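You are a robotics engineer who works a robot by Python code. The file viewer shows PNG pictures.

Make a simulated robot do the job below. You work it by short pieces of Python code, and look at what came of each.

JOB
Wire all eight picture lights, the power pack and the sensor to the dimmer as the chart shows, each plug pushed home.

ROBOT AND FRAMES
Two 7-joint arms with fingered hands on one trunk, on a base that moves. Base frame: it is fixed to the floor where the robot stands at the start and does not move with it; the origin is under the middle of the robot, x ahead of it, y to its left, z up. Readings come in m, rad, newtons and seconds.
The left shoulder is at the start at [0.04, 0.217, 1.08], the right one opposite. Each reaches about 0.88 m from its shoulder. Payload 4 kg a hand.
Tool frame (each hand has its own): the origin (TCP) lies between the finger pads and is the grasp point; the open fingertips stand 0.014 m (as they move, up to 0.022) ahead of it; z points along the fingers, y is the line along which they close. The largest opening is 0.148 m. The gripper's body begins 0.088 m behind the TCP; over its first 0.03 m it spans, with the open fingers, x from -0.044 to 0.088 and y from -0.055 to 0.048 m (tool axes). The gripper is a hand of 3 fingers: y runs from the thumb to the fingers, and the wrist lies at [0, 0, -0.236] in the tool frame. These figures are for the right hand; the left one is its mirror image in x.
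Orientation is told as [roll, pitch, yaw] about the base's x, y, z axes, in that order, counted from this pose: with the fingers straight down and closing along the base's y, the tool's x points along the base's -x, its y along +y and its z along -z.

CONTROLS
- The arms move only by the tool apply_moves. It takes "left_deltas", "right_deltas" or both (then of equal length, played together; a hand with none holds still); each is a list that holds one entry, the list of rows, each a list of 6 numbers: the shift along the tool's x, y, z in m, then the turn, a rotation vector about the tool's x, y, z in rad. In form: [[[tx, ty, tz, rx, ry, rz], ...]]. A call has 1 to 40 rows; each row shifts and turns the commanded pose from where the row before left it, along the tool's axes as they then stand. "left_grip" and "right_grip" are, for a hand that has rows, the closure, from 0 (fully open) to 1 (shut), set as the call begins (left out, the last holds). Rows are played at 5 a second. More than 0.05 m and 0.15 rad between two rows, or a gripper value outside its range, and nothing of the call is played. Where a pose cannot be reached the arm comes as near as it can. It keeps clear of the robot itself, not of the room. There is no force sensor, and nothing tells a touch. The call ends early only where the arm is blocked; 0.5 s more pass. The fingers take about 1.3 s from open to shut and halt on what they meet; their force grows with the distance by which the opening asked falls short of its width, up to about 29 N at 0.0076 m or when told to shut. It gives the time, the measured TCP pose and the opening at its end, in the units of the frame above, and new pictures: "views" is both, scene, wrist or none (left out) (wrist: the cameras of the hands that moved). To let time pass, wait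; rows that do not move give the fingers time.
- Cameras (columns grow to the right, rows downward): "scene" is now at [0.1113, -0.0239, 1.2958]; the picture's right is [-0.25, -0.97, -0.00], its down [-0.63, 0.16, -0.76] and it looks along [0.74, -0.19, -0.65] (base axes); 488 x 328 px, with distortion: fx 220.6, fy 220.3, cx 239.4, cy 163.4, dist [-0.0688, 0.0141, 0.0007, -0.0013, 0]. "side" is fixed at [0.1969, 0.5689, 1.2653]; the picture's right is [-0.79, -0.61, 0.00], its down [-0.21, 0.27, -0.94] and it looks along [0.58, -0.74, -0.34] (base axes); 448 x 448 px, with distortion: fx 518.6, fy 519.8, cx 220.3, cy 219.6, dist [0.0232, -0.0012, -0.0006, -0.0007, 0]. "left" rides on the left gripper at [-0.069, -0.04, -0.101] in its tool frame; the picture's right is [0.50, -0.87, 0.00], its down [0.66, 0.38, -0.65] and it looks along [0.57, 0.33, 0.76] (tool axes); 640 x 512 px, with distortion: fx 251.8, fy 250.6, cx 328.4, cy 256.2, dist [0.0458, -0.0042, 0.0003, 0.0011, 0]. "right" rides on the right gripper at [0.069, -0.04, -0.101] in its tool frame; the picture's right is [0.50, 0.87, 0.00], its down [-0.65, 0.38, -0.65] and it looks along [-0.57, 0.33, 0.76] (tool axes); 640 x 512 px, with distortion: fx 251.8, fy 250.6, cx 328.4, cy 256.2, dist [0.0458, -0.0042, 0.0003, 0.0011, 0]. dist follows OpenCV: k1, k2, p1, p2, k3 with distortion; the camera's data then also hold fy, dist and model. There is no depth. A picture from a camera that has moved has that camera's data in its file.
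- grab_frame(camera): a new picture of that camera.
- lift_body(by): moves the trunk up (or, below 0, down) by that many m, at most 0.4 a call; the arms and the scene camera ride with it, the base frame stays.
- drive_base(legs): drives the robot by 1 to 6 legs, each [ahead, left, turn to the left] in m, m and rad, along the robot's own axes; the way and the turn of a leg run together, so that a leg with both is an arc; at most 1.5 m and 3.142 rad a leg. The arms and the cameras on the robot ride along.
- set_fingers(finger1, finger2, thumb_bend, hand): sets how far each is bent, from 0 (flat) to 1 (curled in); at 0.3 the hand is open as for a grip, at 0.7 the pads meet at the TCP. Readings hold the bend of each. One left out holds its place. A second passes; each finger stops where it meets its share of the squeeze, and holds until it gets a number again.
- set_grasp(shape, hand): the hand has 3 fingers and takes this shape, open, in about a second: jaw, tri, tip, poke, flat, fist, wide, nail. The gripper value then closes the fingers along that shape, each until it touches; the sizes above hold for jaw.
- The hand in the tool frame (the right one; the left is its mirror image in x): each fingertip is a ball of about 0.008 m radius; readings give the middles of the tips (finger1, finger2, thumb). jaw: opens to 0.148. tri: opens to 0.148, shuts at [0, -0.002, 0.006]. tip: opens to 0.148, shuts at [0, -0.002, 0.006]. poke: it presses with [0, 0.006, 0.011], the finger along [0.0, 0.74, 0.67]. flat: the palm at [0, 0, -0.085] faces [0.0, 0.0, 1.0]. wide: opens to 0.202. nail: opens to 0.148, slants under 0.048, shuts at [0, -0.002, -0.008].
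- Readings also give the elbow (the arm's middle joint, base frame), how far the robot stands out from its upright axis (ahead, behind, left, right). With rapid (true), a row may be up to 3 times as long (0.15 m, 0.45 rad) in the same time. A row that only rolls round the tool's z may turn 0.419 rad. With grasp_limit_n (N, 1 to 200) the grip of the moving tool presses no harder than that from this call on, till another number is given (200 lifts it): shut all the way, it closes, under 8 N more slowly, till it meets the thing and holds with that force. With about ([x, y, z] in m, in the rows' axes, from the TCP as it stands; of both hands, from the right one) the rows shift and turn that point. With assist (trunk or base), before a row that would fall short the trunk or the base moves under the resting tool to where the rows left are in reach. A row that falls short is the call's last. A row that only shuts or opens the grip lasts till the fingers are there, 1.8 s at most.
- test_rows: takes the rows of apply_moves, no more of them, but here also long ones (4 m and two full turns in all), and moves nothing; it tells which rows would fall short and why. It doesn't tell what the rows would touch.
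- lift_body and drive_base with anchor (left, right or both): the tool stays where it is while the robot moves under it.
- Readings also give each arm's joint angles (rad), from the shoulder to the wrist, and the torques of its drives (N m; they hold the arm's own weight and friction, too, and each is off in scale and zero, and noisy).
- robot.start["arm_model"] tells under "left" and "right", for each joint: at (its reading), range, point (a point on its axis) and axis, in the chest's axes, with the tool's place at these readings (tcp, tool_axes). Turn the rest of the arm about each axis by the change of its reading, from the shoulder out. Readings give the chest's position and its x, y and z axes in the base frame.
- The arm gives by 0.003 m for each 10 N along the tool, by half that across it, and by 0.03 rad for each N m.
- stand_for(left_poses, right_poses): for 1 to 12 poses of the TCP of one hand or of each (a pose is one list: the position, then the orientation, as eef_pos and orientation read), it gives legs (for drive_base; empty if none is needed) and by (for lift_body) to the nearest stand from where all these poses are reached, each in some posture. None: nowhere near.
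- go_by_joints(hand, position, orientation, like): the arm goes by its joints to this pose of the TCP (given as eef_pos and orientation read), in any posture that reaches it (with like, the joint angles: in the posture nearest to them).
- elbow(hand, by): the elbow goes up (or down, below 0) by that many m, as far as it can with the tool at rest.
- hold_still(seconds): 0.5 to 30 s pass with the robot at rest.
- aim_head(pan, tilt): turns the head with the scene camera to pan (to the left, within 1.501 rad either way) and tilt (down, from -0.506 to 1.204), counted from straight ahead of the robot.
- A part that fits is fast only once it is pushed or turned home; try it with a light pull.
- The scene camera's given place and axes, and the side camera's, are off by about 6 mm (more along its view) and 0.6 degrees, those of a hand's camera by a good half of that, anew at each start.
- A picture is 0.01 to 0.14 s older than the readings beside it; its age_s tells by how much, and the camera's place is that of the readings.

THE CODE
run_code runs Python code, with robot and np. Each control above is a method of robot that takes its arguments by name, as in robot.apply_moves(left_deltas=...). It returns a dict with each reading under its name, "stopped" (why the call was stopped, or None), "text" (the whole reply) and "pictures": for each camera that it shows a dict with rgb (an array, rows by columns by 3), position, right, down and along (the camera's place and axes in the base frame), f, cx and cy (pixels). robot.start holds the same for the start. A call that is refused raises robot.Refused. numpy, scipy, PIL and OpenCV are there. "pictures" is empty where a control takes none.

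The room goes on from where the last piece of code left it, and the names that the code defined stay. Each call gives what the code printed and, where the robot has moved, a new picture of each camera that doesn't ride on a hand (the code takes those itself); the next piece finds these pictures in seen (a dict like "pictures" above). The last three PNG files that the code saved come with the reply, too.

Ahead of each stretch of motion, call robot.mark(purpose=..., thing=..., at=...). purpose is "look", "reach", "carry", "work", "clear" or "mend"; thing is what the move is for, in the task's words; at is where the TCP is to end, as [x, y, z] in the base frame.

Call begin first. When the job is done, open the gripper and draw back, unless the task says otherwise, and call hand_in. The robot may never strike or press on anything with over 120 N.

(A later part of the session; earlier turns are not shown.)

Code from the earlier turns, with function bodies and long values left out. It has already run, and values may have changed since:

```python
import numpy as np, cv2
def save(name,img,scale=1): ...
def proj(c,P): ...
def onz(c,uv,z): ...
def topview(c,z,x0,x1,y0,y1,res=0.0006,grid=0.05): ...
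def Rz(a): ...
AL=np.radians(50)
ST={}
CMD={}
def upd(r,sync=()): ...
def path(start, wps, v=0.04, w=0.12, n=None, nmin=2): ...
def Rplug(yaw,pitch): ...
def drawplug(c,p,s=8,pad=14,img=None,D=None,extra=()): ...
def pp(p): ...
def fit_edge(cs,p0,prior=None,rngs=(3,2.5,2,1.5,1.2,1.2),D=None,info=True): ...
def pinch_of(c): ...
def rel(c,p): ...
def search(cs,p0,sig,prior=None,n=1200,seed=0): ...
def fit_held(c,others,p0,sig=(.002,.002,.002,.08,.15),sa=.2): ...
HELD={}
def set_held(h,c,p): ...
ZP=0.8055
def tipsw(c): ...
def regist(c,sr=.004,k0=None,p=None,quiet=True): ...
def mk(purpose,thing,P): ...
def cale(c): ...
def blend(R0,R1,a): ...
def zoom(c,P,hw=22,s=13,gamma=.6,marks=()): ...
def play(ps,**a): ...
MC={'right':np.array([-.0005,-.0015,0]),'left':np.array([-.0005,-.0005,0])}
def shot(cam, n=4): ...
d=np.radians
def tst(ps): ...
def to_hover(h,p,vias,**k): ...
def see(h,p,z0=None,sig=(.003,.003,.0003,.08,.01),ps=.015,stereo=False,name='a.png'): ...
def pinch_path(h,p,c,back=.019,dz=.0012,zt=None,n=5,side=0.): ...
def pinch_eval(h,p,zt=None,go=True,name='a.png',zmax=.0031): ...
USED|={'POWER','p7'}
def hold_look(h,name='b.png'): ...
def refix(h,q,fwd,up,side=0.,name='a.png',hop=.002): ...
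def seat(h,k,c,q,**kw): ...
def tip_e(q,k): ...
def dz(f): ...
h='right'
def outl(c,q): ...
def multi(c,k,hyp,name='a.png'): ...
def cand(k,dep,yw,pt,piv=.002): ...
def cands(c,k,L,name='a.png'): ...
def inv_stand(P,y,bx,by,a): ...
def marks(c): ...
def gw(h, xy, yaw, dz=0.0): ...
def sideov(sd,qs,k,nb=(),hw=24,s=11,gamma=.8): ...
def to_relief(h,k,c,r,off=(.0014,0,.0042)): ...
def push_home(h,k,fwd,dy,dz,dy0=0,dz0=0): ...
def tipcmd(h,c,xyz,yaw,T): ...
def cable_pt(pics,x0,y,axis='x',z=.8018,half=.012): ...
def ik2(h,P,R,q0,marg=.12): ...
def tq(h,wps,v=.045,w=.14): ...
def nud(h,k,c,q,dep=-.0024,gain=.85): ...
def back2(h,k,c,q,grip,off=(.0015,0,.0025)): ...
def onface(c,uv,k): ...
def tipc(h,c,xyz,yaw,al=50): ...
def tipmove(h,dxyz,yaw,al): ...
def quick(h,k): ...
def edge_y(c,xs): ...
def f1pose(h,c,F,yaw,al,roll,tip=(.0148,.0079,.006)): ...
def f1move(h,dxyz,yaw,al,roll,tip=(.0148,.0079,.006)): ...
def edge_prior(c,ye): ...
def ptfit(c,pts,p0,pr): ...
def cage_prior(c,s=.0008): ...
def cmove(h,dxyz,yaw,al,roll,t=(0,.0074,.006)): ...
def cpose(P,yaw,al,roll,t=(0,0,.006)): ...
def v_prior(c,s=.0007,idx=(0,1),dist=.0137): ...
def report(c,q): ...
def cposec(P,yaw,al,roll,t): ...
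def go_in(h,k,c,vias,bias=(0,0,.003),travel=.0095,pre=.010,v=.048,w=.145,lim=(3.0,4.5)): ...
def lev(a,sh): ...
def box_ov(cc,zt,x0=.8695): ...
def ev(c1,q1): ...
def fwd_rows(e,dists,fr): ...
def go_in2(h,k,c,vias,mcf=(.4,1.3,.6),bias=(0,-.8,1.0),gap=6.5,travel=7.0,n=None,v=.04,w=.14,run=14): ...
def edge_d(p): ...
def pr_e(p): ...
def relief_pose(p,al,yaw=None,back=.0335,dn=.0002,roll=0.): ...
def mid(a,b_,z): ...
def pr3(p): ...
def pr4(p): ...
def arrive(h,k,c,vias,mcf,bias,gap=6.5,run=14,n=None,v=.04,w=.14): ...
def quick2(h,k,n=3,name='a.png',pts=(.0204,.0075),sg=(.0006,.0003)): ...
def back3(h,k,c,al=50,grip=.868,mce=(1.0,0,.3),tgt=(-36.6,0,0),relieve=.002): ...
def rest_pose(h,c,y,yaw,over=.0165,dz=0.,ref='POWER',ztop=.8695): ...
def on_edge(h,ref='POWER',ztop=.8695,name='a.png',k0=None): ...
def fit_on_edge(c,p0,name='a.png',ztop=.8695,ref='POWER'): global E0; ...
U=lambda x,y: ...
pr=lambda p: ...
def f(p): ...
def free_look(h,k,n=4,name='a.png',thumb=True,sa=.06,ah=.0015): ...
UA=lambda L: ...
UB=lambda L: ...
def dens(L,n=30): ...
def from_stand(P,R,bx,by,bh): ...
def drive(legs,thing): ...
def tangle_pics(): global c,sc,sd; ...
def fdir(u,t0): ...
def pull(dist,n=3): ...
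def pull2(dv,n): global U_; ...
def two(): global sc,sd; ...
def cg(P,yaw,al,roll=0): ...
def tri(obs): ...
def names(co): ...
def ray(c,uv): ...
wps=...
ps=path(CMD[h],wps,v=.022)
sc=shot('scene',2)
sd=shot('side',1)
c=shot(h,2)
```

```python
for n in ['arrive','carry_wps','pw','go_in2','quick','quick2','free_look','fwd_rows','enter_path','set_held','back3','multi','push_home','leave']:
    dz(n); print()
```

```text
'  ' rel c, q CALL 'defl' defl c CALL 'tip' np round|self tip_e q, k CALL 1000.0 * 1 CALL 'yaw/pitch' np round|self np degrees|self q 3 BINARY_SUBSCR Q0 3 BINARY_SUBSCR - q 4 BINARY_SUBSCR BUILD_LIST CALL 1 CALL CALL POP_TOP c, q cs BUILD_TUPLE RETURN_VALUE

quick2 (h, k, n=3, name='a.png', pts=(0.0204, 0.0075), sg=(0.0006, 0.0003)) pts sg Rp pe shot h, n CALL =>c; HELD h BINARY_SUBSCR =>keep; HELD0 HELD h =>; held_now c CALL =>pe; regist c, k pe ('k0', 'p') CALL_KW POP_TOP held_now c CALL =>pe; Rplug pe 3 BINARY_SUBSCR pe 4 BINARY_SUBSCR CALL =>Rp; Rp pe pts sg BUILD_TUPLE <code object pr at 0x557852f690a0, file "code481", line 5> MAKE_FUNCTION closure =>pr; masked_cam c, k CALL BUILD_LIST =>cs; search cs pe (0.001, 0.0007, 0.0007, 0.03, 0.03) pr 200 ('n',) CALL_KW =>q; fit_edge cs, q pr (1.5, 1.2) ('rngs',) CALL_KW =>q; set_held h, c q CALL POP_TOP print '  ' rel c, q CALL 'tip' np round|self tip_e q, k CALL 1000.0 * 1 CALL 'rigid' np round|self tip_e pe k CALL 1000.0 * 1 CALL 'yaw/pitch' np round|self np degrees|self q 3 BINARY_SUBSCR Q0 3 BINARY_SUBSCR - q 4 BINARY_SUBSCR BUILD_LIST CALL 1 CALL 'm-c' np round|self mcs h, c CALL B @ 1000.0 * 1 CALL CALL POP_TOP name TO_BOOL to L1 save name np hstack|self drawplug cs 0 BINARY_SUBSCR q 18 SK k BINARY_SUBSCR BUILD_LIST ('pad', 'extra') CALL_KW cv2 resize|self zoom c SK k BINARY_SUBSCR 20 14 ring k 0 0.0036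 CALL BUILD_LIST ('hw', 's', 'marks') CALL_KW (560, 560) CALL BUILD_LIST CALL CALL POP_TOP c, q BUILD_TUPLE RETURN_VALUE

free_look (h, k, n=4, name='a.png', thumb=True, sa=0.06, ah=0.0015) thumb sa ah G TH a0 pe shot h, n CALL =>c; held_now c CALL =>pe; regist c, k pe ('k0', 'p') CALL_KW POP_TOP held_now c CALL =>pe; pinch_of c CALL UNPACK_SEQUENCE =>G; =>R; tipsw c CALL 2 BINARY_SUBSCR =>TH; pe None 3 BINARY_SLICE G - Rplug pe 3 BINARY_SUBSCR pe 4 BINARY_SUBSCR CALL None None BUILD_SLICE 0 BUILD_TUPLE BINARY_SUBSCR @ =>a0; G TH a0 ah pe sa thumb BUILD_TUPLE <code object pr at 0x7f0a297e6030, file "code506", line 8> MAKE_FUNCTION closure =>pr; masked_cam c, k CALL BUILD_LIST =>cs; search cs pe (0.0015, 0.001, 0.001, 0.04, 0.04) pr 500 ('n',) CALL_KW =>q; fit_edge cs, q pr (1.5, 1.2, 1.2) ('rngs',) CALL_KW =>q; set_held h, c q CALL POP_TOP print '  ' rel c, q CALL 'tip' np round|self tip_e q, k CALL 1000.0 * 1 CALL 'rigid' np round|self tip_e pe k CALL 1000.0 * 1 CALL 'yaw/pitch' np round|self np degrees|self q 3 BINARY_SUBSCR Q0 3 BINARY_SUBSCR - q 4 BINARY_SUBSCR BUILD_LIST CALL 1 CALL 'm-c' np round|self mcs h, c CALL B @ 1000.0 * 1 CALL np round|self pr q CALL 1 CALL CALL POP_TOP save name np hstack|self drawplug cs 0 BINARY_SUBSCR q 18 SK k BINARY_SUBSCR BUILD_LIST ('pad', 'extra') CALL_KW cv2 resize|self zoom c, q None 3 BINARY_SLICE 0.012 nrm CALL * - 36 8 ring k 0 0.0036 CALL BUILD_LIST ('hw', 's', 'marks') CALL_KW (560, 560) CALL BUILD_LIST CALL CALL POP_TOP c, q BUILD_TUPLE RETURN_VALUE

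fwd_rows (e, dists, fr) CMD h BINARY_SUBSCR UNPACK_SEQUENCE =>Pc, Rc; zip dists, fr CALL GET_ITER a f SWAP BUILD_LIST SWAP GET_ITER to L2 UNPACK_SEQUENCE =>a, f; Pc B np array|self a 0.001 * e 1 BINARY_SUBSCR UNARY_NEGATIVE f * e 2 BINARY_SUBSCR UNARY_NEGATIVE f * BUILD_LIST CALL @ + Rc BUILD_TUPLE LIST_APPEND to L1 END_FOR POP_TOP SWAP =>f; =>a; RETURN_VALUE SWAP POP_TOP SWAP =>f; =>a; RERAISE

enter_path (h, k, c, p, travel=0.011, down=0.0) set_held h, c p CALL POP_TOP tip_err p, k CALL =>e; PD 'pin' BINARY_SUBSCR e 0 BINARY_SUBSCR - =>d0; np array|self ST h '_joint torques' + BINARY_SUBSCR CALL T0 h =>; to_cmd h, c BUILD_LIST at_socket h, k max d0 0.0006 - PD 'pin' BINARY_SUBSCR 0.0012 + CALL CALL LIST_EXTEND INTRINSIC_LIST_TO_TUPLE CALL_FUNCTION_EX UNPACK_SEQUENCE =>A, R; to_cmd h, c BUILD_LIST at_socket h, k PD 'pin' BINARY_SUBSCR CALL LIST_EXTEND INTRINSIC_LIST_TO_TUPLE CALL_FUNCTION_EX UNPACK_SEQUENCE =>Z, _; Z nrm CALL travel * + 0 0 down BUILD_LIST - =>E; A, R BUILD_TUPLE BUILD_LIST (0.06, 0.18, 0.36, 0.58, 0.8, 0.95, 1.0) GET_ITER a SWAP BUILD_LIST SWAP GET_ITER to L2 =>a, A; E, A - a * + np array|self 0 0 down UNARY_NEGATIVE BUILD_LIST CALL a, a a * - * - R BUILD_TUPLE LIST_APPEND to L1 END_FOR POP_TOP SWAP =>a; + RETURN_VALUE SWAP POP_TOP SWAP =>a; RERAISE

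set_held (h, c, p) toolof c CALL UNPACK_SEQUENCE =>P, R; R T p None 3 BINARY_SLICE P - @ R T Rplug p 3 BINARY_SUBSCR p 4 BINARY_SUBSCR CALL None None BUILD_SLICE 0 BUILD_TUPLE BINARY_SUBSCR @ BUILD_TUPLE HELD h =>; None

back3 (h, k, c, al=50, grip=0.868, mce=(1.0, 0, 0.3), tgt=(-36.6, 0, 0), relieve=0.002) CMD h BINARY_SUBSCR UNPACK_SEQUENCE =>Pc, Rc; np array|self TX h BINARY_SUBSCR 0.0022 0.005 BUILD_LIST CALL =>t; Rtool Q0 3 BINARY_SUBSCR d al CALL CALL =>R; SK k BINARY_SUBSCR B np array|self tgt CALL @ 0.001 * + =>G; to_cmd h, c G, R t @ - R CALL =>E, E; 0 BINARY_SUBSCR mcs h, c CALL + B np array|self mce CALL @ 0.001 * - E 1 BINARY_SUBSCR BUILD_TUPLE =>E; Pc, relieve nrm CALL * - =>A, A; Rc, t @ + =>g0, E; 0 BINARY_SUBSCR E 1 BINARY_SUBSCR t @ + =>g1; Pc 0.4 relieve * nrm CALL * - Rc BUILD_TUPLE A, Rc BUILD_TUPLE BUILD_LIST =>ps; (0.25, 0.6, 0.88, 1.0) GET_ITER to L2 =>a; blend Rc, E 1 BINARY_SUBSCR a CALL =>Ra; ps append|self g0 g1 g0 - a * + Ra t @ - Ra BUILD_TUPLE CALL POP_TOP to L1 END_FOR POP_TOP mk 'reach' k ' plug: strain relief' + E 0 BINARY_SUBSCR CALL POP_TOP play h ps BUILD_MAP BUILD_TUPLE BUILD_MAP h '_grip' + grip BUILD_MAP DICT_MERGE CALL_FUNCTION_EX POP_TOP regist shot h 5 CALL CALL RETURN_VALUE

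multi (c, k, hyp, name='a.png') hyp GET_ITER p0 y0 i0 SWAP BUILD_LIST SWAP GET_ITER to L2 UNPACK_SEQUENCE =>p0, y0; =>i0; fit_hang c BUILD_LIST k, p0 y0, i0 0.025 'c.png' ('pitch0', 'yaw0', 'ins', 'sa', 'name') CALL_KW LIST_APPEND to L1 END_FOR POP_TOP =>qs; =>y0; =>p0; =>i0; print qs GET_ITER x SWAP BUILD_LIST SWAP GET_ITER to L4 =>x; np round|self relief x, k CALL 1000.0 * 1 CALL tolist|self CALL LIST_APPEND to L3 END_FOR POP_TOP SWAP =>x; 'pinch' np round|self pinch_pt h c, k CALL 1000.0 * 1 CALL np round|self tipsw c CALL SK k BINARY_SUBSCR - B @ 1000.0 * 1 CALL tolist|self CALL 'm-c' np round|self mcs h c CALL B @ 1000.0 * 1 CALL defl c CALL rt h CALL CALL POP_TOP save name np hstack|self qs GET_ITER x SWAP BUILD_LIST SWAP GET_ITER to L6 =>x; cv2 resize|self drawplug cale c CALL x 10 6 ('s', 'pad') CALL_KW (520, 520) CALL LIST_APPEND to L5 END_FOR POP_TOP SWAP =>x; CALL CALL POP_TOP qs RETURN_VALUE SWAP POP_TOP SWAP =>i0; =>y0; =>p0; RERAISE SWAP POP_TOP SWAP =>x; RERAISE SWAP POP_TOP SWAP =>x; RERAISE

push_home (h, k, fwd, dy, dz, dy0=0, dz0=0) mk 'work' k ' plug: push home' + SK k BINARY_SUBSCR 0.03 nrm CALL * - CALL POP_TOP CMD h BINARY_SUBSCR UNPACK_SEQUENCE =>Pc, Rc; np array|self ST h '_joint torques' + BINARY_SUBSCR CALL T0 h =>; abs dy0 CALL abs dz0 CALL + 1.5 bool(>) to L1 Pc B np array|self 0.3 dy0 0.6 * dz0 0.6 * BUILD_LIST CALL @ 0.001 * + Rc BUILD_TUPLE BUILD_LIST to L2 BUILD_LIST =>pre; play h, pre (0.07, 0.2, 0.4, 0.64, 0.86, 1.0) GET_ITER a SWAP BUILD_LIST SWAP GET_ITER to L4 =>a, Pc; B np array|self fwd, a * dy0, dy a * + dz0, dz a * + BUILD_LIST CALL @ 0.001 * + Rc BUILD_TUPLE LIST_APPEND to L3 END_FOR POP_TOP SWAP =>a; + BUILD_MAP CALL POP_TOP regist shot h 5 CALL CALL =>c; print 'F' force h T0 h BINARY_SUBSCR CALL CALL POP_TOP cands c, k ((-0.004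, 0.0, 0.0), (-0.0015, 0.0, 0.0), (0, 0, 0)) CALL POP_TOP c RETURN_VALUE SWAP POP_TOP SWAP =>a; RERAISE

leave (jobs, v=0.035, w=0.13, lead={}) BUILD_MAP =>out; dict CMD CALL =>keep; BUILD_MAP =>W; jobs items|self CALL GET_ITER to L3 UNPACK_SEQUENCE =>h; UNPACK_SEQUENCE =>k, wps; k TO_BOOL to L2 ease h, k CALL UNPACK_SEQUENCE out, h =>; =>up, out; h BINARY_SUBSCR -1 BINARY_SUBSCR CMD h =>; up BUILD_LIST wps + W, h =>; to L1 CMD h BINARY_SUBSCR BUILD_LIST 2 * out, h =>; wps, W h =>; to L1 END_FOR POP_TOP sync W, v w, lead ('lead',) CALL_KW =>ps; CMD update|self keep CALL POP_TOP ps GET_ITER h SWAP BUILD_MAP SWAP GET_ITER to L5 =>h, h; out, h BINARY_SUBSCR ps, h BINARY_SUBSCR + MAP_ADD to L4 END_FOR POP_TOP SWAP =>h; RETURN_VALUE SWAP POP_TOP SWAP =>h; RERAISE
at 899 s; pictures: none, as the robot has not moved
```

```python
for n in ['to_hover','see','arrive','carry_wps','pw','go_in2','quick']:
    dz(n); print()
print(AL,MC,USED)
```

```text
to_hover (h, p, vias, **k) hover_pose p BUILD_TUPLE BUILD_MAP k DICT_MERGE CALL_FUNCTION_EX =>B; CMD h BINARY_SUBSCR 1 BINARY_SUBSCR =>Rc, vias; GET_ITER P a SWAP BUILD_LIST SWAP GET_ITER to L4 UNPACK_SEQUENCE =>P, a; np array|self P float CALL np isscalar|self a CALL TO_BOOL to L2 blend Rc, B 1 BINARY_SUBSCR a CALL to L3 a BUILD_TUPLE LIST_APPEND to L1 END_FOR POP_TOP SWAP =>a; =>P; B BUILD_LIST + RETURN_VALUE SWAP POP_TOP SWAP =>a; =>P; RERAISE

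see (h, p, z0=None, sig=(0.003, 0.003, 0.0003, 0.08, 0.01), ps=0.015, stereo=False, name='a.png') regist shot h 4 CALL CALL =>c, stereo; TO_BOOL to L1 regist shot other h CALL 4 CALL CALL BUILD_LIST to L2 BUILD_LIST =>os_; fit_lying c BUILD_LIST os_ + p, sig z0, ps z0 to L3 0.0003 to L4 0.002 ('sig', 'z0', 'ps', 'zs') CALL_KW UNPACK_SEQUENCE =>q, cs; save name np hstack|self cs GET_ITER x SWAP BUILD_LIST SWAP GET_ITER to L6 =>x; drawplug x, q 22 ('pad',) CALL_KW LIST_APPEND to L5 END_FOR POP_TOP SWAP =>x; cv2 resize|self c 'rgb' BINARY_SUBSCR (700, 560) CALL BUILD_LIST + CALL CALL POP_TOP c, q BUILD_TUPLE RETURN_VALUE SWAP POP_TOP SWAP =>x; RERAISE

arrive (h, k, c, vias, mcf, bias, gap=6.5, run=14, n=None, v=0.04, w=0.14) h carry_wps h k, c vias PD 'pin' BINARY_SUBSCR gap 0.001 * + run 0.001 * ('vias', 'd', 'pre') CALL_KW =>wps; MC h BINARY_SUBSCR B np array|self bias CALL np array|self mcf CALL - @ 0.001 * + =>b_; wps -2 BINARY_SUBSCR 0 BINARY_SUBSCR b_ + wps -2 BINARY_SUBSCR 1 BINARY_SUBSCR BUILD_TUPLE =>A, wps; -1 BINARY_SUBSCR 0 BINARY_SUBSCR b_ + wps -1 BINARY_SUBSCR 1 BINARY_SUBSCR BUILD_TUPLE =>E; A 0 BINARY_SUBSCR E 0 BINARY_SUBSCR A 0 BINARY_SUBSCR - 0.15 * + A 1 BINARY_SUBSCR BUILD_TUPLE =>mid; path CMD h BINARY_SUBSCR wps None -2 BINARY_SLICE mid BUILD_LIST + v, w n ('v', 'w', 'n') CALL_KW =>ps; len ps CALL =>m; h BUILD_TUPLE <code object <lambda> at 0x7f0a297cee80, file "code480", line 22> MAKE_FUNCTION closure =>ok; ok ps CALL TO_BOOL to L2 m 1 += =>m; path CMD h BINARY_SUBSCR wps None -2 BINARY_SLICE mid BUILD_LIST + v, w m ('v', 'w', 'n') CALL_KW =>ps; ok ps CALL TO_BOOL to L2 to L1 ps (0.62, 1.0) GET_ITER a SWAP BUILD_LIST SWAP GET_ITER to L4 =>a; A 0 BINARY_SUBSCR E 0 BINARY_SUBSCR A 0 BINARY_SUBSCR - a * + A 1 BINARY_SUBSCR BUILD_TUPLE LIST_APPEND to L3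 END_FOR POP_TOP SWAP =>a; + RETURN_VALUE SWAP POP_TOP SWAP =>a; RERAISE

carry_wps (h, k, c, vias=(), d=0.0135, pre=0.012) to_cmd h, c BUILD_LIST at_socket h, k d CALL LIST_EXTEND INTRINSIC_LIST_TO_TUPLE CALL_FUNCTION_EX =>B; toolof c False CALL 0 BINARY_SUBSCR CMD h BINARY_SUBSCR 0 BINARY_SUBSCR - =>mc, B; 0 BINARY_SUBSCR mc + MC h BINARY_SUBSCR - B 1 BINARY_SUBSCR BUILD_TUPLE =>B; CMD h BINARY_SUBSCR UNPACK_SEQUENCE =>Pc, Rc; vias GET_ITER P a SWAP BUILD_LIST SWAP GET_ITER to L4 UNPACK_SEQUENCE =>P, a; np array|self P float CALL np isscalar|self a CALL TO_BOOL to L2 blend Rc, B 1 BINARY_SUBSCR a CALL to L3 a BUILD_TUPLE LIST_APPEND to L1 END_FOR POP_TOP SWAP =>a; =>P; B 0 BINARY_SUBSCR pre nrm CALL * - B 1 BINARY_SUBSCR BUILD_TUPLE B BUILD_LIST + RETURN_VALUE SWAP POP_TOP SWAP =>a; =>P; RERAISE

pw (h, c, G, yaw, pitch=0.0) Rplug d yaw CALL d pitch CALL CALL None None BUILD_SLICE 0 BUILD_TUPLE BINARY_SUBSCR =>X; to_cmd h, c BUILD_LIST tool_for h np array|self G CALL 0.02 X * + d yaw CALL d pitch CALL 0.0 CALL LIST_EXTEND INTRINSIC_LIST_TO_TUPLE CALL_FUNCTION_EX RETURN_VALUE

go_in2 (h, k, c, vias, mcf=(0.4, 1.3, 0.6), bias=(0, -0.8, 1.0), gap=6.5, travel=7.0, n=None, v=0.04, w=0.14, run=14) h carry_wps h k, c vias PD 'pin' BINARY_SUBSCR gap 0.001 * + run 0.001 * ('vias', 'd', 'pre') CALL_KW =>wps; MC h BINARY_SUBSCR B np array|self bias CALL np array|self mcf CALL - @ 0.001 * + =>b_; wps -2 BINARY_SUBSCR 0 BINARY_SUBSCR b_ + wps -2 BINARY_SUBSCR 1 BINARY_SUBSCR BUILD_TUPLE =>A, wps; -1 BINARY_SUBSCR 0 BINARY_SUBSCR b_ + wps -1 BINARY_SUBSCR 1 BINARY_SUBSCR BUILD_TUPLE =>E; A 0 BINARY_SUBSCR E 0 BINARY_SUBSCR A 0 BINARY_SUBSCR - 0.15 * + A 1 BINARY_SUBSCR BUILD_TUPLE =>mid; path CMD h BINARY_SUBSCR wps None -2 BINARY_SLICE mid BUILD_LIST + v, w n ('v', 'w', 'n') CALL_KW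 =>ps; len ps CALL =>m; h BUILD_TUPLE <code object <lambda> at 0x7f0a297cf0e0, file "code465", line 10> MAKE_FUNCTION closure =>ok; ok ps CALL TO_BOOL to L2 m 1 += =>m; path CMD h BINARY_SUBSCR wps None -2 BINARY_SLICE mid BUILD_LIST + v, w m ('v', 'w', 'n') CALL_KW =>ps; ok ps CALL TO_BOOL to L2 to L1 ps (0.62, 1.0) GET_ITER a SWAP BUILD_LIST SWAP GET_ITER to L4 =>a; A 0 BINARY_SUBSCR E 0 BINARY_SUBSCR A 0 BINARY_SUBSCR - a * + A 1 BINARY_SUBSCR BUILD_TUPLE LIST_APPEND to L3 END_FOR POP_TOP SWAP =>a; + =>ps; tst h ps BUILD_MAP CALL TO_BOOL to L5 c None BUILD_TUPLE RETURN_VALUE mk 'carry' k ' plug' + E 0 BINARY_SUBSCR CALL POP_TOP ST 'time_s' BINARY_SUBSCR =>t0; play h ps BUILD_MAP CALL POP_TOP quick h k CALL UNPACK_SEQUENCE =>c; =>q; =>cs; tip_e q k CALL =>e; cs 0 BINARY_SUBSCR q BUILD_TUPLE BUILD_LIST =>LOG; print '  m-c' np round|self mcs h c CALL B @ 1000.0 * 1 CALL CALL POP_TOP e 0 BINARY_SUBSCR UNARY_NEGATIVE 1000.0 * =>g; max abs e 1 BINARY_SUBSCR CALL abs e 2 BINARY_SUBSCR CALL CALL 0.0016 bool(>) EXTENDED_ARG to L7 play h fwd_rows e g 2.2 - 0.55 * g 2.2 - BUILD_LIST 0.7 1.0 BUILD_LIST CALL BUILD_MAP CALL POP_TOP quick h k CALL UNPACK_SEQUENCE =>c; =>q; =>cs; tip_e q k CALL =>e; e 0 BINARY_SUBSCR UNARY_NEGATIVE 1000.0 * =>g; LOG append|self cs 0 BINARY_SUBSCR q BUILD_TUPLE CALL POP_TOP print '  m-c' np round|self mcs h c CALL B @ 1000.0 * 1 CALL CALL POP_TOP max abs e 1 BINARY_SUBSCR CALL abs e 2 BINARY_SUBSCR CALL CALL 0.0022 bool(>) to L6 play h shift_path h np r_ 0 e 1 None BINARY_SLICE UNARY_NEGATIVE BUILD_TUPLE BINARY_SUBSCR 1 CALL BUILD_MAP CALL POP_TOP e BUILD_LIST (1, 0, 0) LIST_EXTEND * =>e; g 0.4 * g 0.9 * BUILD_LIST =>ds; 0.8 1 BUILD_LIST =>fr; to L8 g 0.35 * g 0.68 * g 0.97 * BUILD_LIST =>ds; BUILD_LIST (0.6, 1, 1) LIST_EXTEND =>fr; ds (0.25, 0.53, 0.8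, 1.0) GET_ITER a SWAP BUILD_LIST SWAP GET_ITER to L10 =>a; g travel a * + LIST_APPEND to L9 END_FOR POP_TOP SWAP =>a; += =>ds; fr 1 BUILD_LIST 4 * += =>fr; np array|self ST h '_joint torques' + BINARY_SUBSCR CALL T0 h =>; play h fwd_rows e ds fr CALL BUILD_MAP CALL POP_TOP print 'air time %.1f' ST 'time_s' BINARY_SUBSCR t0 - % CALL POP_TOP look_in h k -0.0055 False ('stereo',) CALL_KW UNPACK_SEQUENCE =>c; =>q; =>os_; print '  tips' np round|self tipsw c CALL SK k BINARY_SUBSCR - B @ 1000.0 * 1 CALL tolist|self CALL 'm-c' np round|self mcs h c CALL B @ 1000.0 * 1 CALL CALL POP_TOP save 'b.png' np hstack|self LOG GET_ITER a b_ SWAP BUILD_LIST SWAP GET_ITER to L12 UNPACK_SEQUENCE =>a; =>b_; drawplug a b_ 14 SK k BINARY_SUBSCR BUILD_LIST ('pad', 'extra') CALL_KW LIST_APPEND to L11 END_FOR POP_TOP SWAP =>b_; =>a; CALL CALL POP_TOP c q BUILD_TUPLE RETURN_VALUE SWAP POP_TOP SWAP =>a; RERAISE SWAP POP_TOP SWAP =>a; RERAISE SWAP POP_TOP SWAP =>b_; =>a; RERAISE

quick (h, k) shot h 2 CALL =>c; held_now c CALL =>pe; regist c, k pe ('k0', 'p') CALL_KW POP_TOP held_now c CALL =>pe; held_prior c, pe 0.05 CALL =>pr; masked_cam c, k CALL BUILD_LIST =>cs; search cs, pe (0.001, 0.001, 0.001, 0.04, 0.04) pr 200 ('n',) CALL_KW =>q; fit_edge cs, q pr (1.5, 1.2) ('rngs',) CALL_KW =>q; set_held h, c q CALL POP_TOP print '  ' rel c, q CALL 'defl' defl c CALL 'tip' np round|self tip_e q, k CALL 1000.0 * 1 CALL 'yaw/pitch' np round|self np degrees|self q 3 BINARY_SUBSCR Q0 3 BINARY_SUBSCR - q 4 BINARY_SUBSCR BUILD_LIST CALL 1 CALL CALL POP_TOP c, q cs BUILD_TUPLE RETURN_VALUE

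0.8726646259971648 {'right': array([-0.0005, -0.0015,  0.    ]), 'left': array([ 0.0003,  0.0012, -0.0005])} {'white', 'POWER', 'p3', 'p6', 'SENSOR', 'purple', 'p1', 'p7', 'red', 'p5', 'p8', 'p4', 'blue', 'p2', 'yellow', 'orange', 'IN', 'AUX'}
at 899 s; pictures: none, as the robot has not moved
```

```python
pF=np.array([.672,-.449,ZP,d(-14),0])
Pc,Rc=CMD[h]
mk('clear','green light cable',Pc+[0,0,.06])
play({h:[(Pc,Rc)]*2+[(Pc+[0,0,.003],Rc),(Pc+[-.001,0,.012],Rc),(Pc+[-.003,-.002,.03],Rc)]},right_grip=.80)
c=regist(shot(h,2)); save('b.png',c['rgb'],1.4)
sc=shot('scene',3); save('a.png',topview(sc,.803,.5,.9,-.6,.2,res=.0008))
```

```text
right t=900.8 m-c [ 1.8 -1.8  1.7] q [ 1.36  0.18 -1.58  1.94  1.8  -2.15 -0.41]
   right  dropped [] e [0. 0. 0. 0. 0. 0.]
at 901 s; pictures: scene, side, b.png, a.png
```

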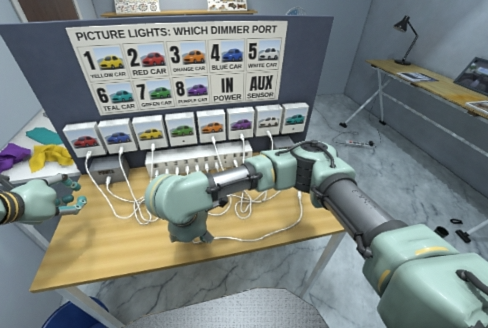

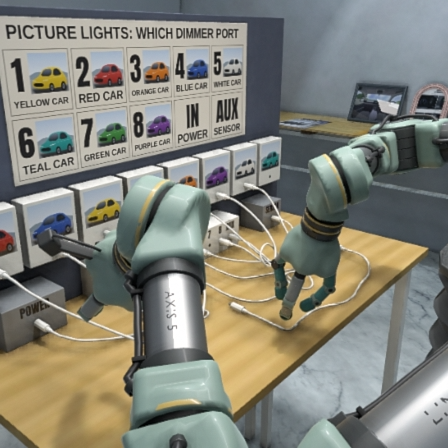

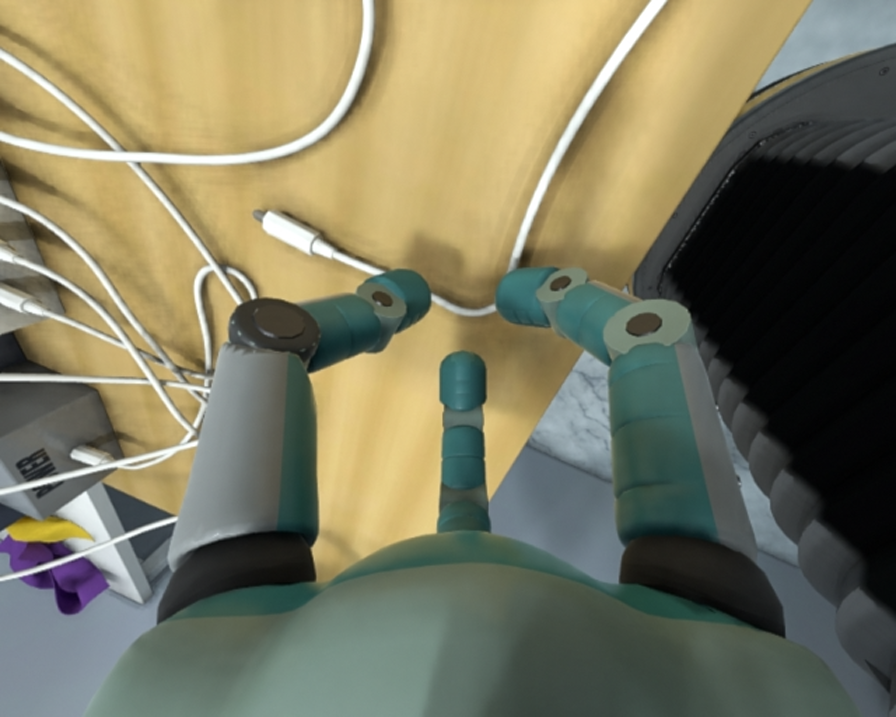

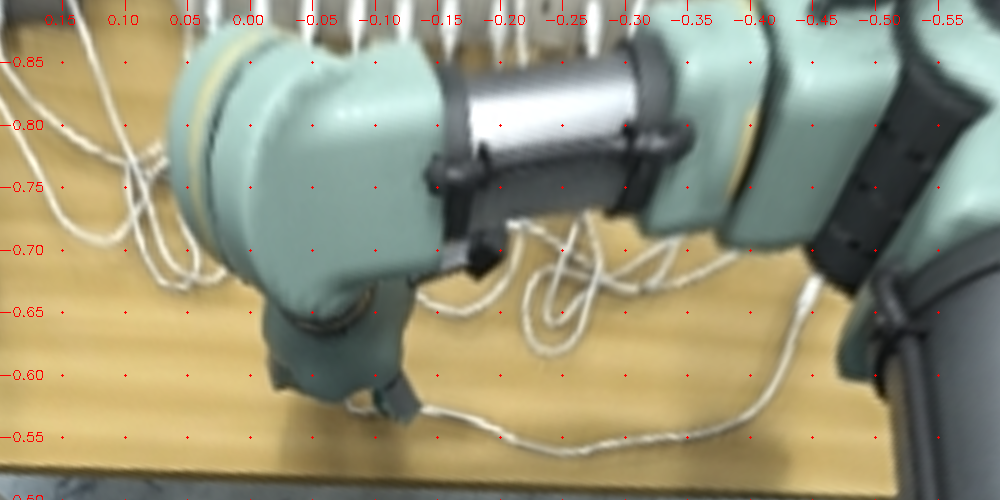

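```python
pE=np.r_[onz(c,(266/1.4,218/1.4),ZP),0,0]; b_=onz(c,(330/1.4,252/1.4),ZP); pE[3]=np.arctan2(pE[1]-b_[1],pE[0]-b_[0]); print(pE,np.degrees(pE[3]))
wps=to_hover(h,pF,[((.585,-.17,.885),.3),((.615,-.36,.875),.85)],al=d(44))
ps=path(CMD[h],wps)
print(len(ps),tst({h:ps}))
mk('reach','green light cable: plug for port 7',ps[-1][0])
play({h:ps},right_grip=.878)
c,q=see(h,pF,sig=(.006,.006,.0003,.12,.01))
```

```text
[ 0.6834 -0.0927  0.8055 -0.1208  0.    ] -6.918901834657928
11 rows: every row is in reach
right fingertips at the last pose, as now bent (base frame): [[0.63, -0.459, 0.823], [0.64, -0.421, 0.823], [0.659, -0.446, 0.847]]
11 True
  right t=904.3 m-c [-0.1 -2.   0.1] q [ 1.06  1.11 -1.46  2.18  0.85 -1.54 -1.18]
   right green dropped [] e [-0.2 -0.2 -0.1  0.5 -0.5  0.7]
   edges [108] sd mm [0.31 0.13 0.35] deg [0.6 0.9]
front [ 0.6662 -0.4546  0.8056] yaw -30.3 pitch -0.1
at 904 s; pictures: scene, side, a.png
```

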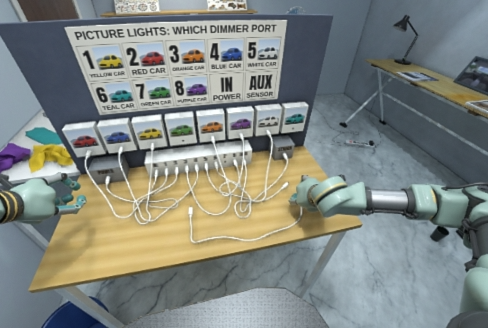

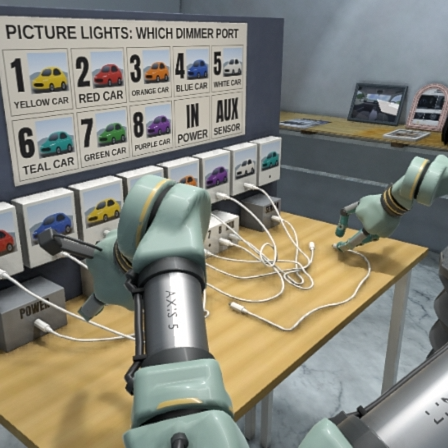

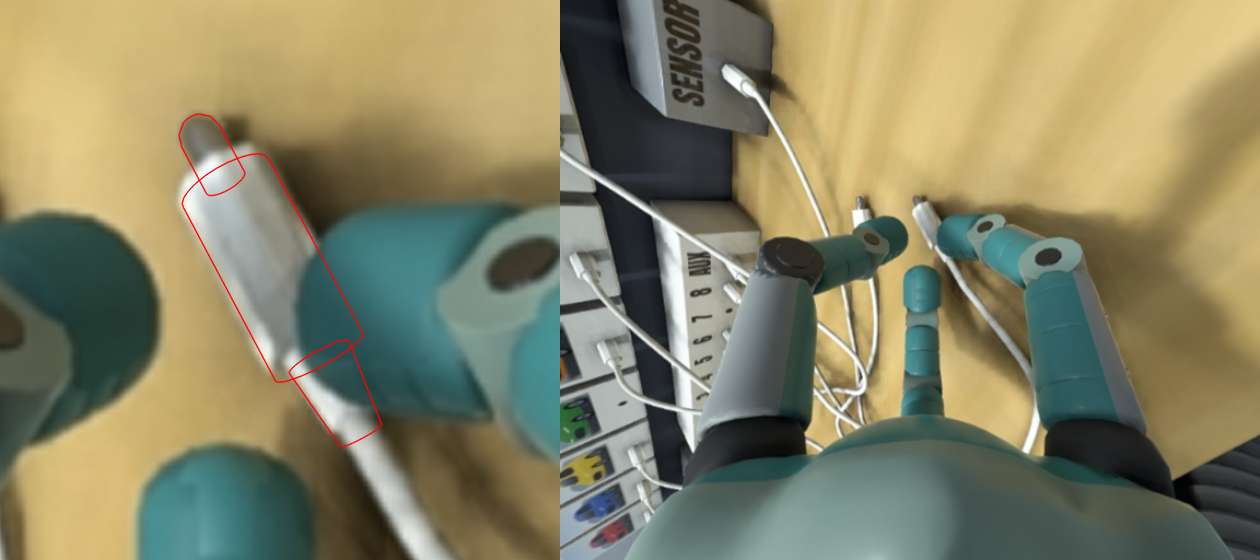

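```python
AL=d(44)
ps=pinch_path(h,q,c,back=.0195,dz=.0006)
mk('reach','green light cable: plug for port 7',ps[-1][0])
play({h:ps},right_grip=.885,grasp_limit_n=200)
AL=d(50)
c1,q1=pinch_eval(h,q,go=False)
ev(c1,q1)
save('b.png',c1['rgb'],1.4)
```

```text
settled m-c [-0.6 -1.6 -0.3]
  right t=905.9 m-c [1.6 0.9 2.4] q [ 1.04  0.94 -1.44  2.07  0.97 -1.86 -0.83]
   right green dropped [] e [-0.2 -0.  -0.2 -0.4 -0.9  0.4]
   edges [99] sd mm [0.29 0.16 0.33] deg [0.6 0.8]
front [ 0.6724 -0.453   0.8056] yaw -32.5 pitch -0.1
  settled m-c [2.1 1.1 0.4]
  right before squeeze: behind 23.2 side 1.8 tips above axis 0.9 defl 1.1 yaw err 2.4
  NOT squeezed
behind 23.2 side 1.8 tips above axis 0.8 defl 1.1 G [ 0.6518 -0.442   0.8065] m-c [2.1 1.1 0.4]
at 906 s; pictures: scene, side, a.png, b.png
```

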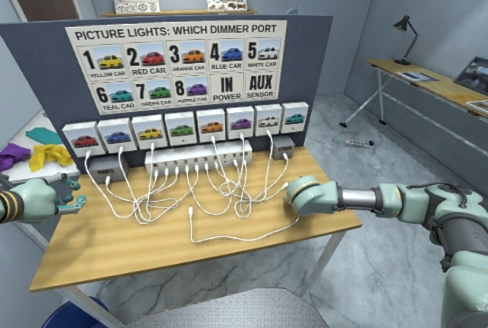

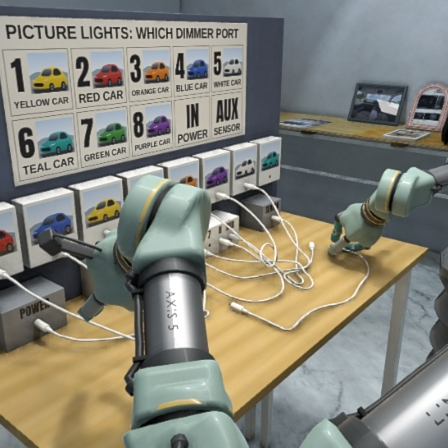

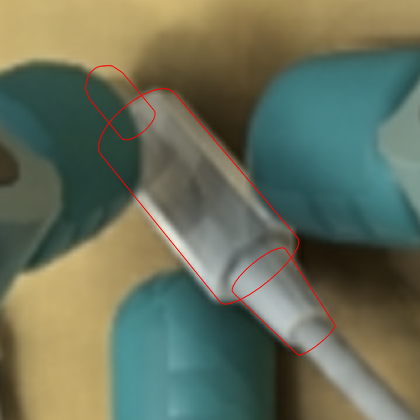

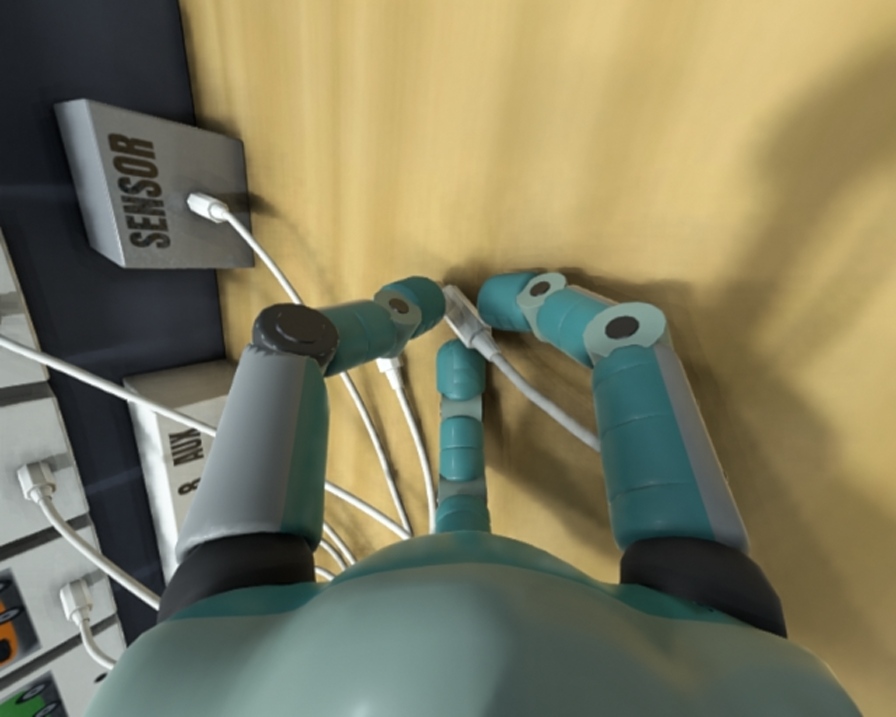

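```python
cs=[cale(c),cale(c1)]
best=[]
for p0 in [np.array([.668,-.454,.808,d(-31),.1]),np.array([.665,-.456,.812,d(-28),.0]),np.array([.668,-.454,.806,d(-31),.25])]:
    pr=lambda p,p0=p0: np.array([(p[2]-.808)/.01,p[4]/.4])
    qq=search(cs,p0,(.004,.003,.003,.1,.15),pr,n=900)
    qq=fit_edge(cs,qq,pr,rngs=(1.5,1.2,1.2)); print(pp(qq)); best.append(qq); ev(c1,qq)
save('a.png',np.vstack([np.hstack([drawplug(x,qq,16) if False else drawplug(x,qq,pad=16) for x in cs]) for qq in best[:2]]),.8)
dz('Rplug')
```

```text
edges [44, 91] sd mm [1.08 0.42 1.51] deg [1.9 2.6]
front [ 0.6862 -0.4454  0.7797] yaw -38.0 pitch -2.9
behind 30.5 side 18.5 tips above axis 25.2 defl 1.1 G [ 0.6518 -0.442   0.8065] m-c [2.1 1.1 0.4]
   edges [72, 39] sd mm [0.97 0.34 1.25] deg [0.8 1.1]
front [ 0.6643 -0.4546  0.8073] yaw -9.1 pitch -29.7
behind 12.0 side -10.5 tips above axis -7.8 defl 1.1 G [ 0.6518 -0.442   0.8065] m-c [2.1 1.1 0.4]
   edges [73, 72] sd mm [1.15 0.46 1.57] deg [1.6 2.3]
front [ 0.6889 -0.4454  0.776 ] yaw -32.1 pitch -6.8
behind 36.6 side 16.9 tips above axis 26.3 defl 1.1 G [ 0.6518 -0.442   0.8065] m-c [2.1 1.1 0.4]
Rplug (yaw, pitch) Rz yaw CALL cv2 Rodrigues|self np array|self 0 pitch UNARY_NEGATIVE 0.0 BUILD_LIST CALL CALL 0 BINARY_SUBSCR @ RETURN_VALUE
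at 906 s; pictures: a.png
```

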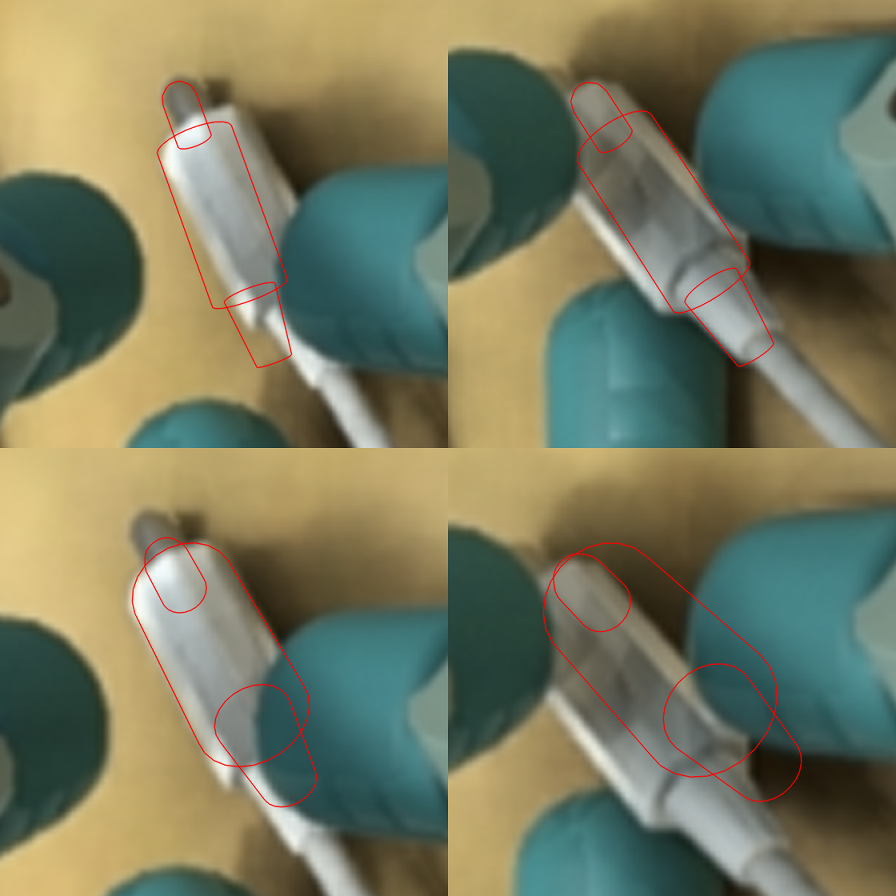

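```python
Pc,Rc=CMD[h]
Rn=Rz(d(-1.5))@Rc
G0=Pc+Rc@[0,.0074,.006]
E=G0+Rz(q1[3])@[.0037,.0012,-.0004]-Rn@[0,.0074,.006]
play({h:[((Pc+E)/2+[0,0,.002],blend(Rc,Rn,.5)),(E+[0,0,.001],Rn),(E,Rn)]})
c1,q1=pinch_eval(h,q1,go=False); ev(c1,q1)
```

```text
right t=907.0 m-c [ 0.8 -1.2  4.4] q [ 1.04  0.93 -1.44  2.05  0.99 -1.89 -0.8 ]
   right  dropped [] e [0. 0. 0. 0. 0. 0.]
   edges [97] sd mm [0.3  0.18 0.34] deg [0.6 0.8]
front [ 0.6752 -0.4526  0.8056] yaw -32.7 pitch -0.1
  settled m-c [1.4 1.3 3.1]
  right before squeeze: behind 22.5 side 2.8 tips above axis 2.7 defl -1.0 yaw err 1.0
  NOT squeezed
behind 22.5 side 2.8 tips above axis 2.7 defl -1.0 G [ 0.6548 -0.4428  0.8083] m-c [1.4 1.3 3.1]
at 907 s; pictures: scene, side, a.png
```

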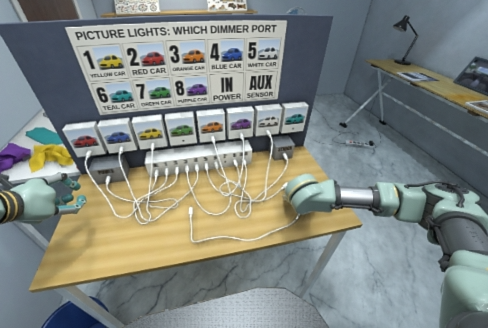

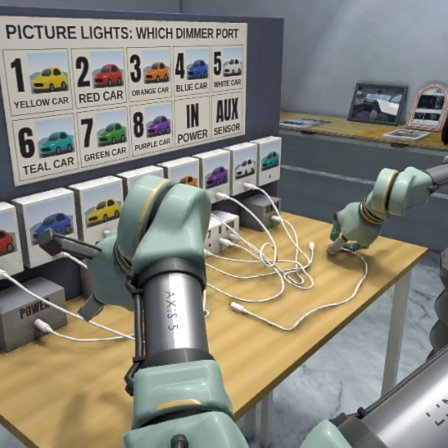

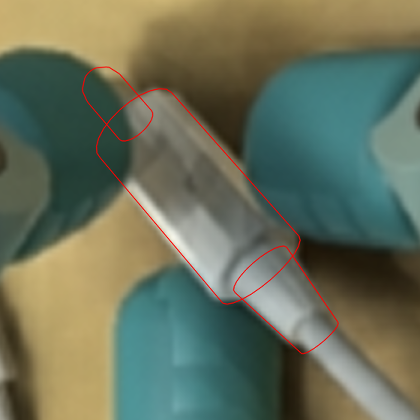

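```python
print(np.round(1000*np.array(ST['right_fingertips']),1)); print(np.round(tipsw(c1),4), ST['right_joint torques'])
c1=regist(shot(h,6)); ev(c1,q1)
save('a.png',zoom(c1,q1[:3]-.015*Rz(q1[3])[:,0],hw=60,s=8))
cc=[cale(c1)]
for z0 in [.8055,.809,.812]:
    P=onz(cc[0],proj(cc[0],q1[:3]),z0)
    pr=lambda p: np.array([(p[2]-z0)/.004,p[4]/.2])
    qq=search(cc,np.r_[P,q1[3:]],(.001,.001,.001,.05,.05),pr,n=500); qq=fit_edge(cc,qq,pr,rngs=(1.5,1.2,1.2)); print(pp(qq)); ev(c1,qq)
save('b.png',drawplug(cc[0],qq,pad=14))
```

```text
[[ 13.    7.4   6.3]
 [-14.    7.8   6.1]
 [ -0.6 -17.    6.4]]
[[ 0.6483 -0.4538  0.808 ]
 [ 0.6621 -0.4306  0.808 ]
 [ 0.6702 -0.4515  0.8251]] [10.23, 3.27, 4.83, 0.85, -0.13, 0.25, -0.05]
   right  dropped [] e [0. 0. 0. 0. 0. 0.]
behind 22.5 side 2.8 tips above axis 2.7 defl -1.0 G [ 0.6548 -0.4428  0.8083] m-c [1.4 1.3 3.1]
   edges [92] sd mm [0.65 0.2  0.79] deg [0.9 1.3]
front [ 0.6721 -0.4525  0.8078] yaw -23.4 pitch -14.8
behind 19.2 side -2.1 tips above axis -4.5 defl -1.0 G [ 0.6548 -0.4428  0.8083] m-c [1.4 1.3 3.1]
   edges [92] sd mm [0.65 0.2  0.79] deg [0.9 1.3]
front [ 0.672  -0.4526  0.8079] yaw -23.4 pitch -14.9
behind 19.1 side -2.1 tips above axis -4.7 defl -1.0 G [ 0.6548 -0.4428  0.8083] m-c [1.4 1.3 3.1]
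   edges [92] sd mm [0.65 0.2  0.78] deg [0.9 1.3]
front [ 0.6719 -0.4526  0.8081] yaw -23.3 pitch -15.0
behind 18.9 side -2.2 tips above axis -4.8 defl -1.0 G [ 0.6548 -0.4428  0.8083] m-c [1.4 1.3 3.1]
at 907 s; pictures: a.png, b.png
```

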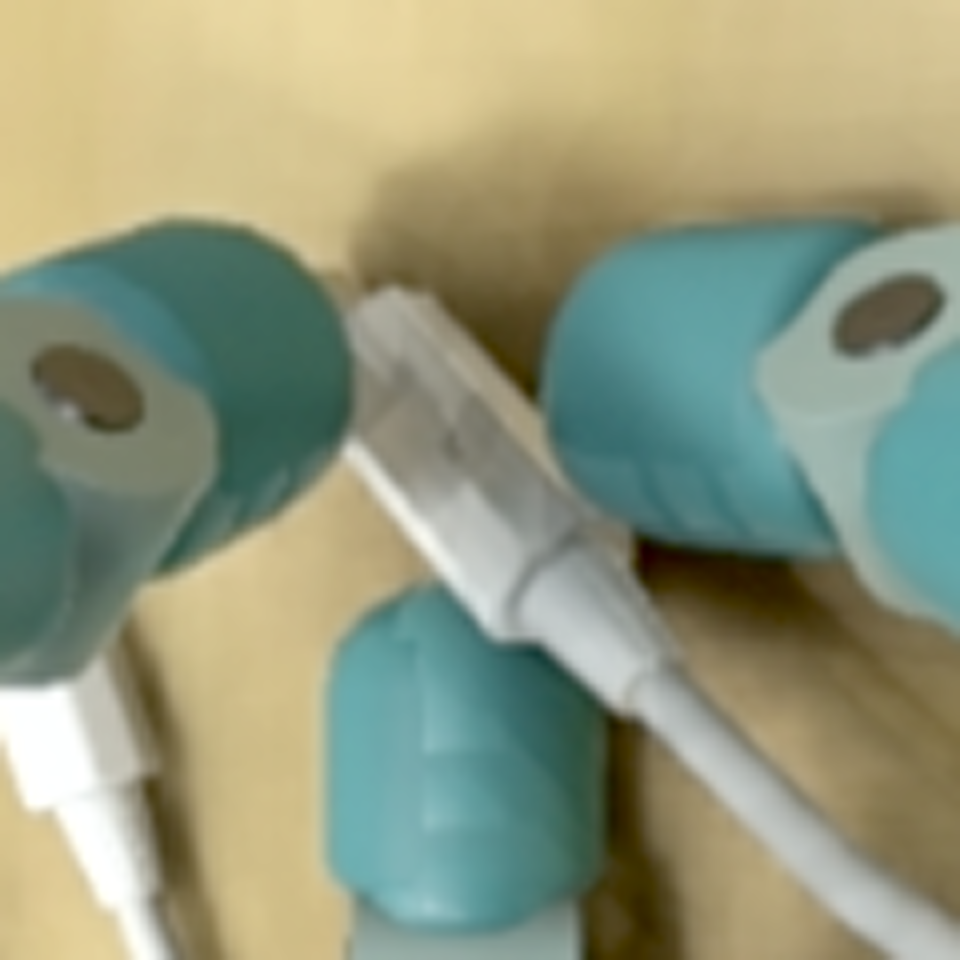

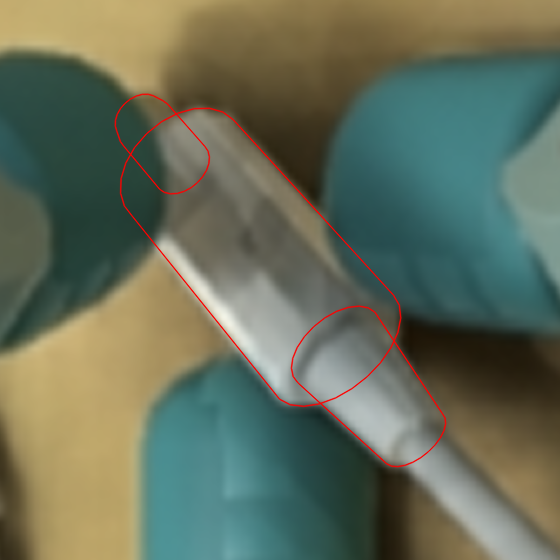

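```python
dz('fit_held'); dz('held_prior'); dz('pinch_of')
G,Rt=pinch_of(c1); print(G)
def pr_side(p,s0=0):
    X=Rplug(p[3],p[4])[:,0]; dd=p[:3]-G; e=dd-(dd@X)*X
    return np.array([(e@Rt[:,0]-s0)/.0003,(p[4]+.2)/.2,(p[3]-d(-25))/.2])
qq=search(cc,np.array([.673,-.4526,.807,d(-26),d(-10)]),(.001,.001,.001,.05,.05),pr_side,n=600); qq=fit_edge(cc,qq,pr_side,rngs=(1.5,1.2,1.2)); print(pp(qq),rel(c1,qq),pr_side(qq))
# first view, with tilt free and nose on the table
c0=[cale(c)]
def pr0(p): return np.array([(p[2]-.7995-.00605*np.cos(p[4]))/.0003,(p[4]+.2)/.3])
q0=search(c0,np.array([.667,-.454,.8055,d(-22),d(-12)]),(.002,.002,.0003,.1,.1),pr0,n=800); q0=fit_edge(c0,q0,pr0,rngs=(1.5,1.2,1.2)); print(pp(q0))
save('b.png',np.hstack([drawplug(cc[0],qq,pad=14),drawplug(c0[0],q0,pad=14)]))
```

```text
fit_held (c, others, p0, sig=(0.002, 0.002, 0.002, 0.08, 0.15), sa=0.2) held_prior c, p0 sa CALL =>pr, c; BUILD_LIST list others CALL + GET_ITER x SWAP BUILD_LIST SWAP GET_ITER to L2 =>x; cale x CALL LIST_APPEND to L1 END_FOR POP_TOP =>cs; =>x; search cs, p0 sig, pr CALL =>q; fit_edge cs, q pr (1.5, 1.2, 1.2) ('rngs',) CALL_KW =>q; print pp q CALL '|' rel c, q CALL CALL POP_TOP q, cs BUILD_TUPLE RETURN_VALUE SWAP POP_TOP SWAP =>x; RERAISE
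held_prior (c, p0, sa=0.12) p0 sa G R s0 pinch_of c CALL UNPACK_SEQUENCE =>G; =>R; c 'cam' BINARY_SUBSCR =>h; 0.5 SIDE h BINARY_SUBSCR * 0.5 TX h BINARY_SUBSCR c 'tips' BINARY_SUBSCR None 2 BUILD_SLICE 0 BUILD_TUPLE BINARY_SUBSCR mean|self CALL - * + =>s0; G R p0 s0 sa BUILD_TUPLE <code object pr at 0x7f0a297e5c30, file "<string>", line 5> MAKE_FUNCTION closure =>pr; pr RETURN_VALUE
pinch_of (c) toolof c CALL UNPACK_SEQUENCE =>P, R; P, R c 'tips' BINARY_SUBSCR None 2 BINARY_SLICE mean|self 0 CALL @ + R BUILD_TUPLE RETURN_VALUE
[ 0.6552 -0.4422  0.808 ]
   edges [97] sd mm [0.37 0.17 0.51] deg [0.7 1.1]
front [ 0.6743 -0.452   0.8052] yaw -26.1 pitch -10.9 ahead 21.6 side 0.3 up 1.3 | alpha 55.5 yaw-in-hand -5.4 [ 1.0431  0.0451 -0.0981]
   edges [109] sd mm [0.24 0.12 0.29] deg [0.8 1.2]
front [ 0.6667 -0.4549  0.8056] yaw -24.6 pitch -9.6
at 907 s; pictures: b.png
```

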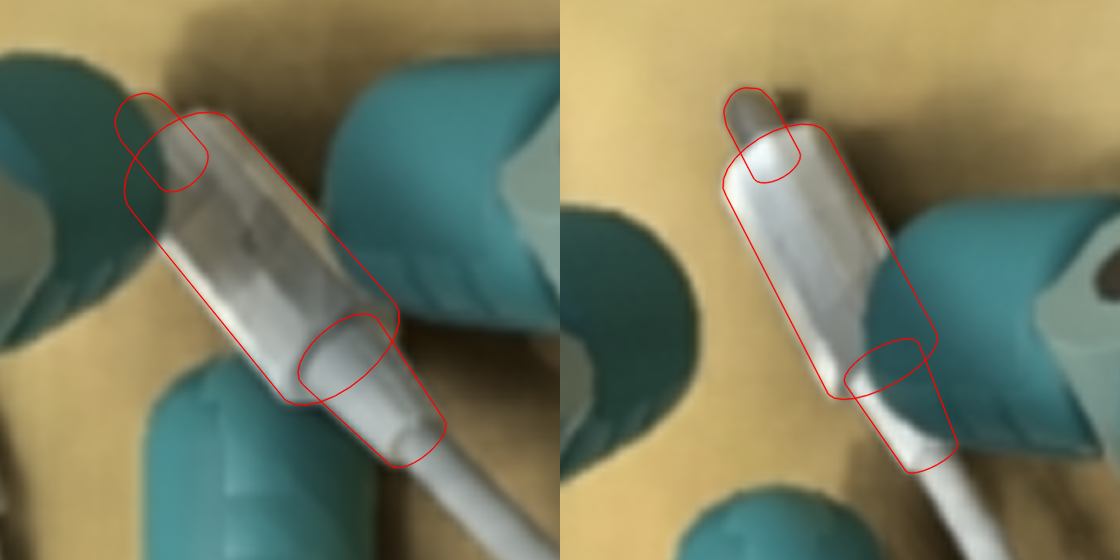

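```python
r=upd(robot.set_fingers(finger1=.73,finger2=.73,thumb_bend=.668,hand=h))
print(np.round(1000*np.array(ST['right_fingertips']),1))
c=regist(shot(h,4))
q,cs=fit_held(c,[],qq,sig=(.0015,.0015,.0015,.05,.05),sa=.08)
set_held(h,c,q); HELD0=HELD[h]
save('a.png',drawplug(cs[0],q,pad=14))
```

```text
[[ 11.2   3.2   5.9]
 [-12.6   3.3   6.8]
 [  0.7 -15.9   5.5]]
   right  dropped [] e [0. 0. 0. 0. 0. 0.]
   edges [86] sd mm [0.4  0.13 0.5 ] deg [0.6 0.8]
front [ 0.6771 -0.458   0.8057] yaw -30.5 pitch -11.6 | ahead 22.0 side 0.7 up 2.1 | alpha 55.7 yaw-in-hand -1.1
at 908 s; pictures: scene, side, a.png
```

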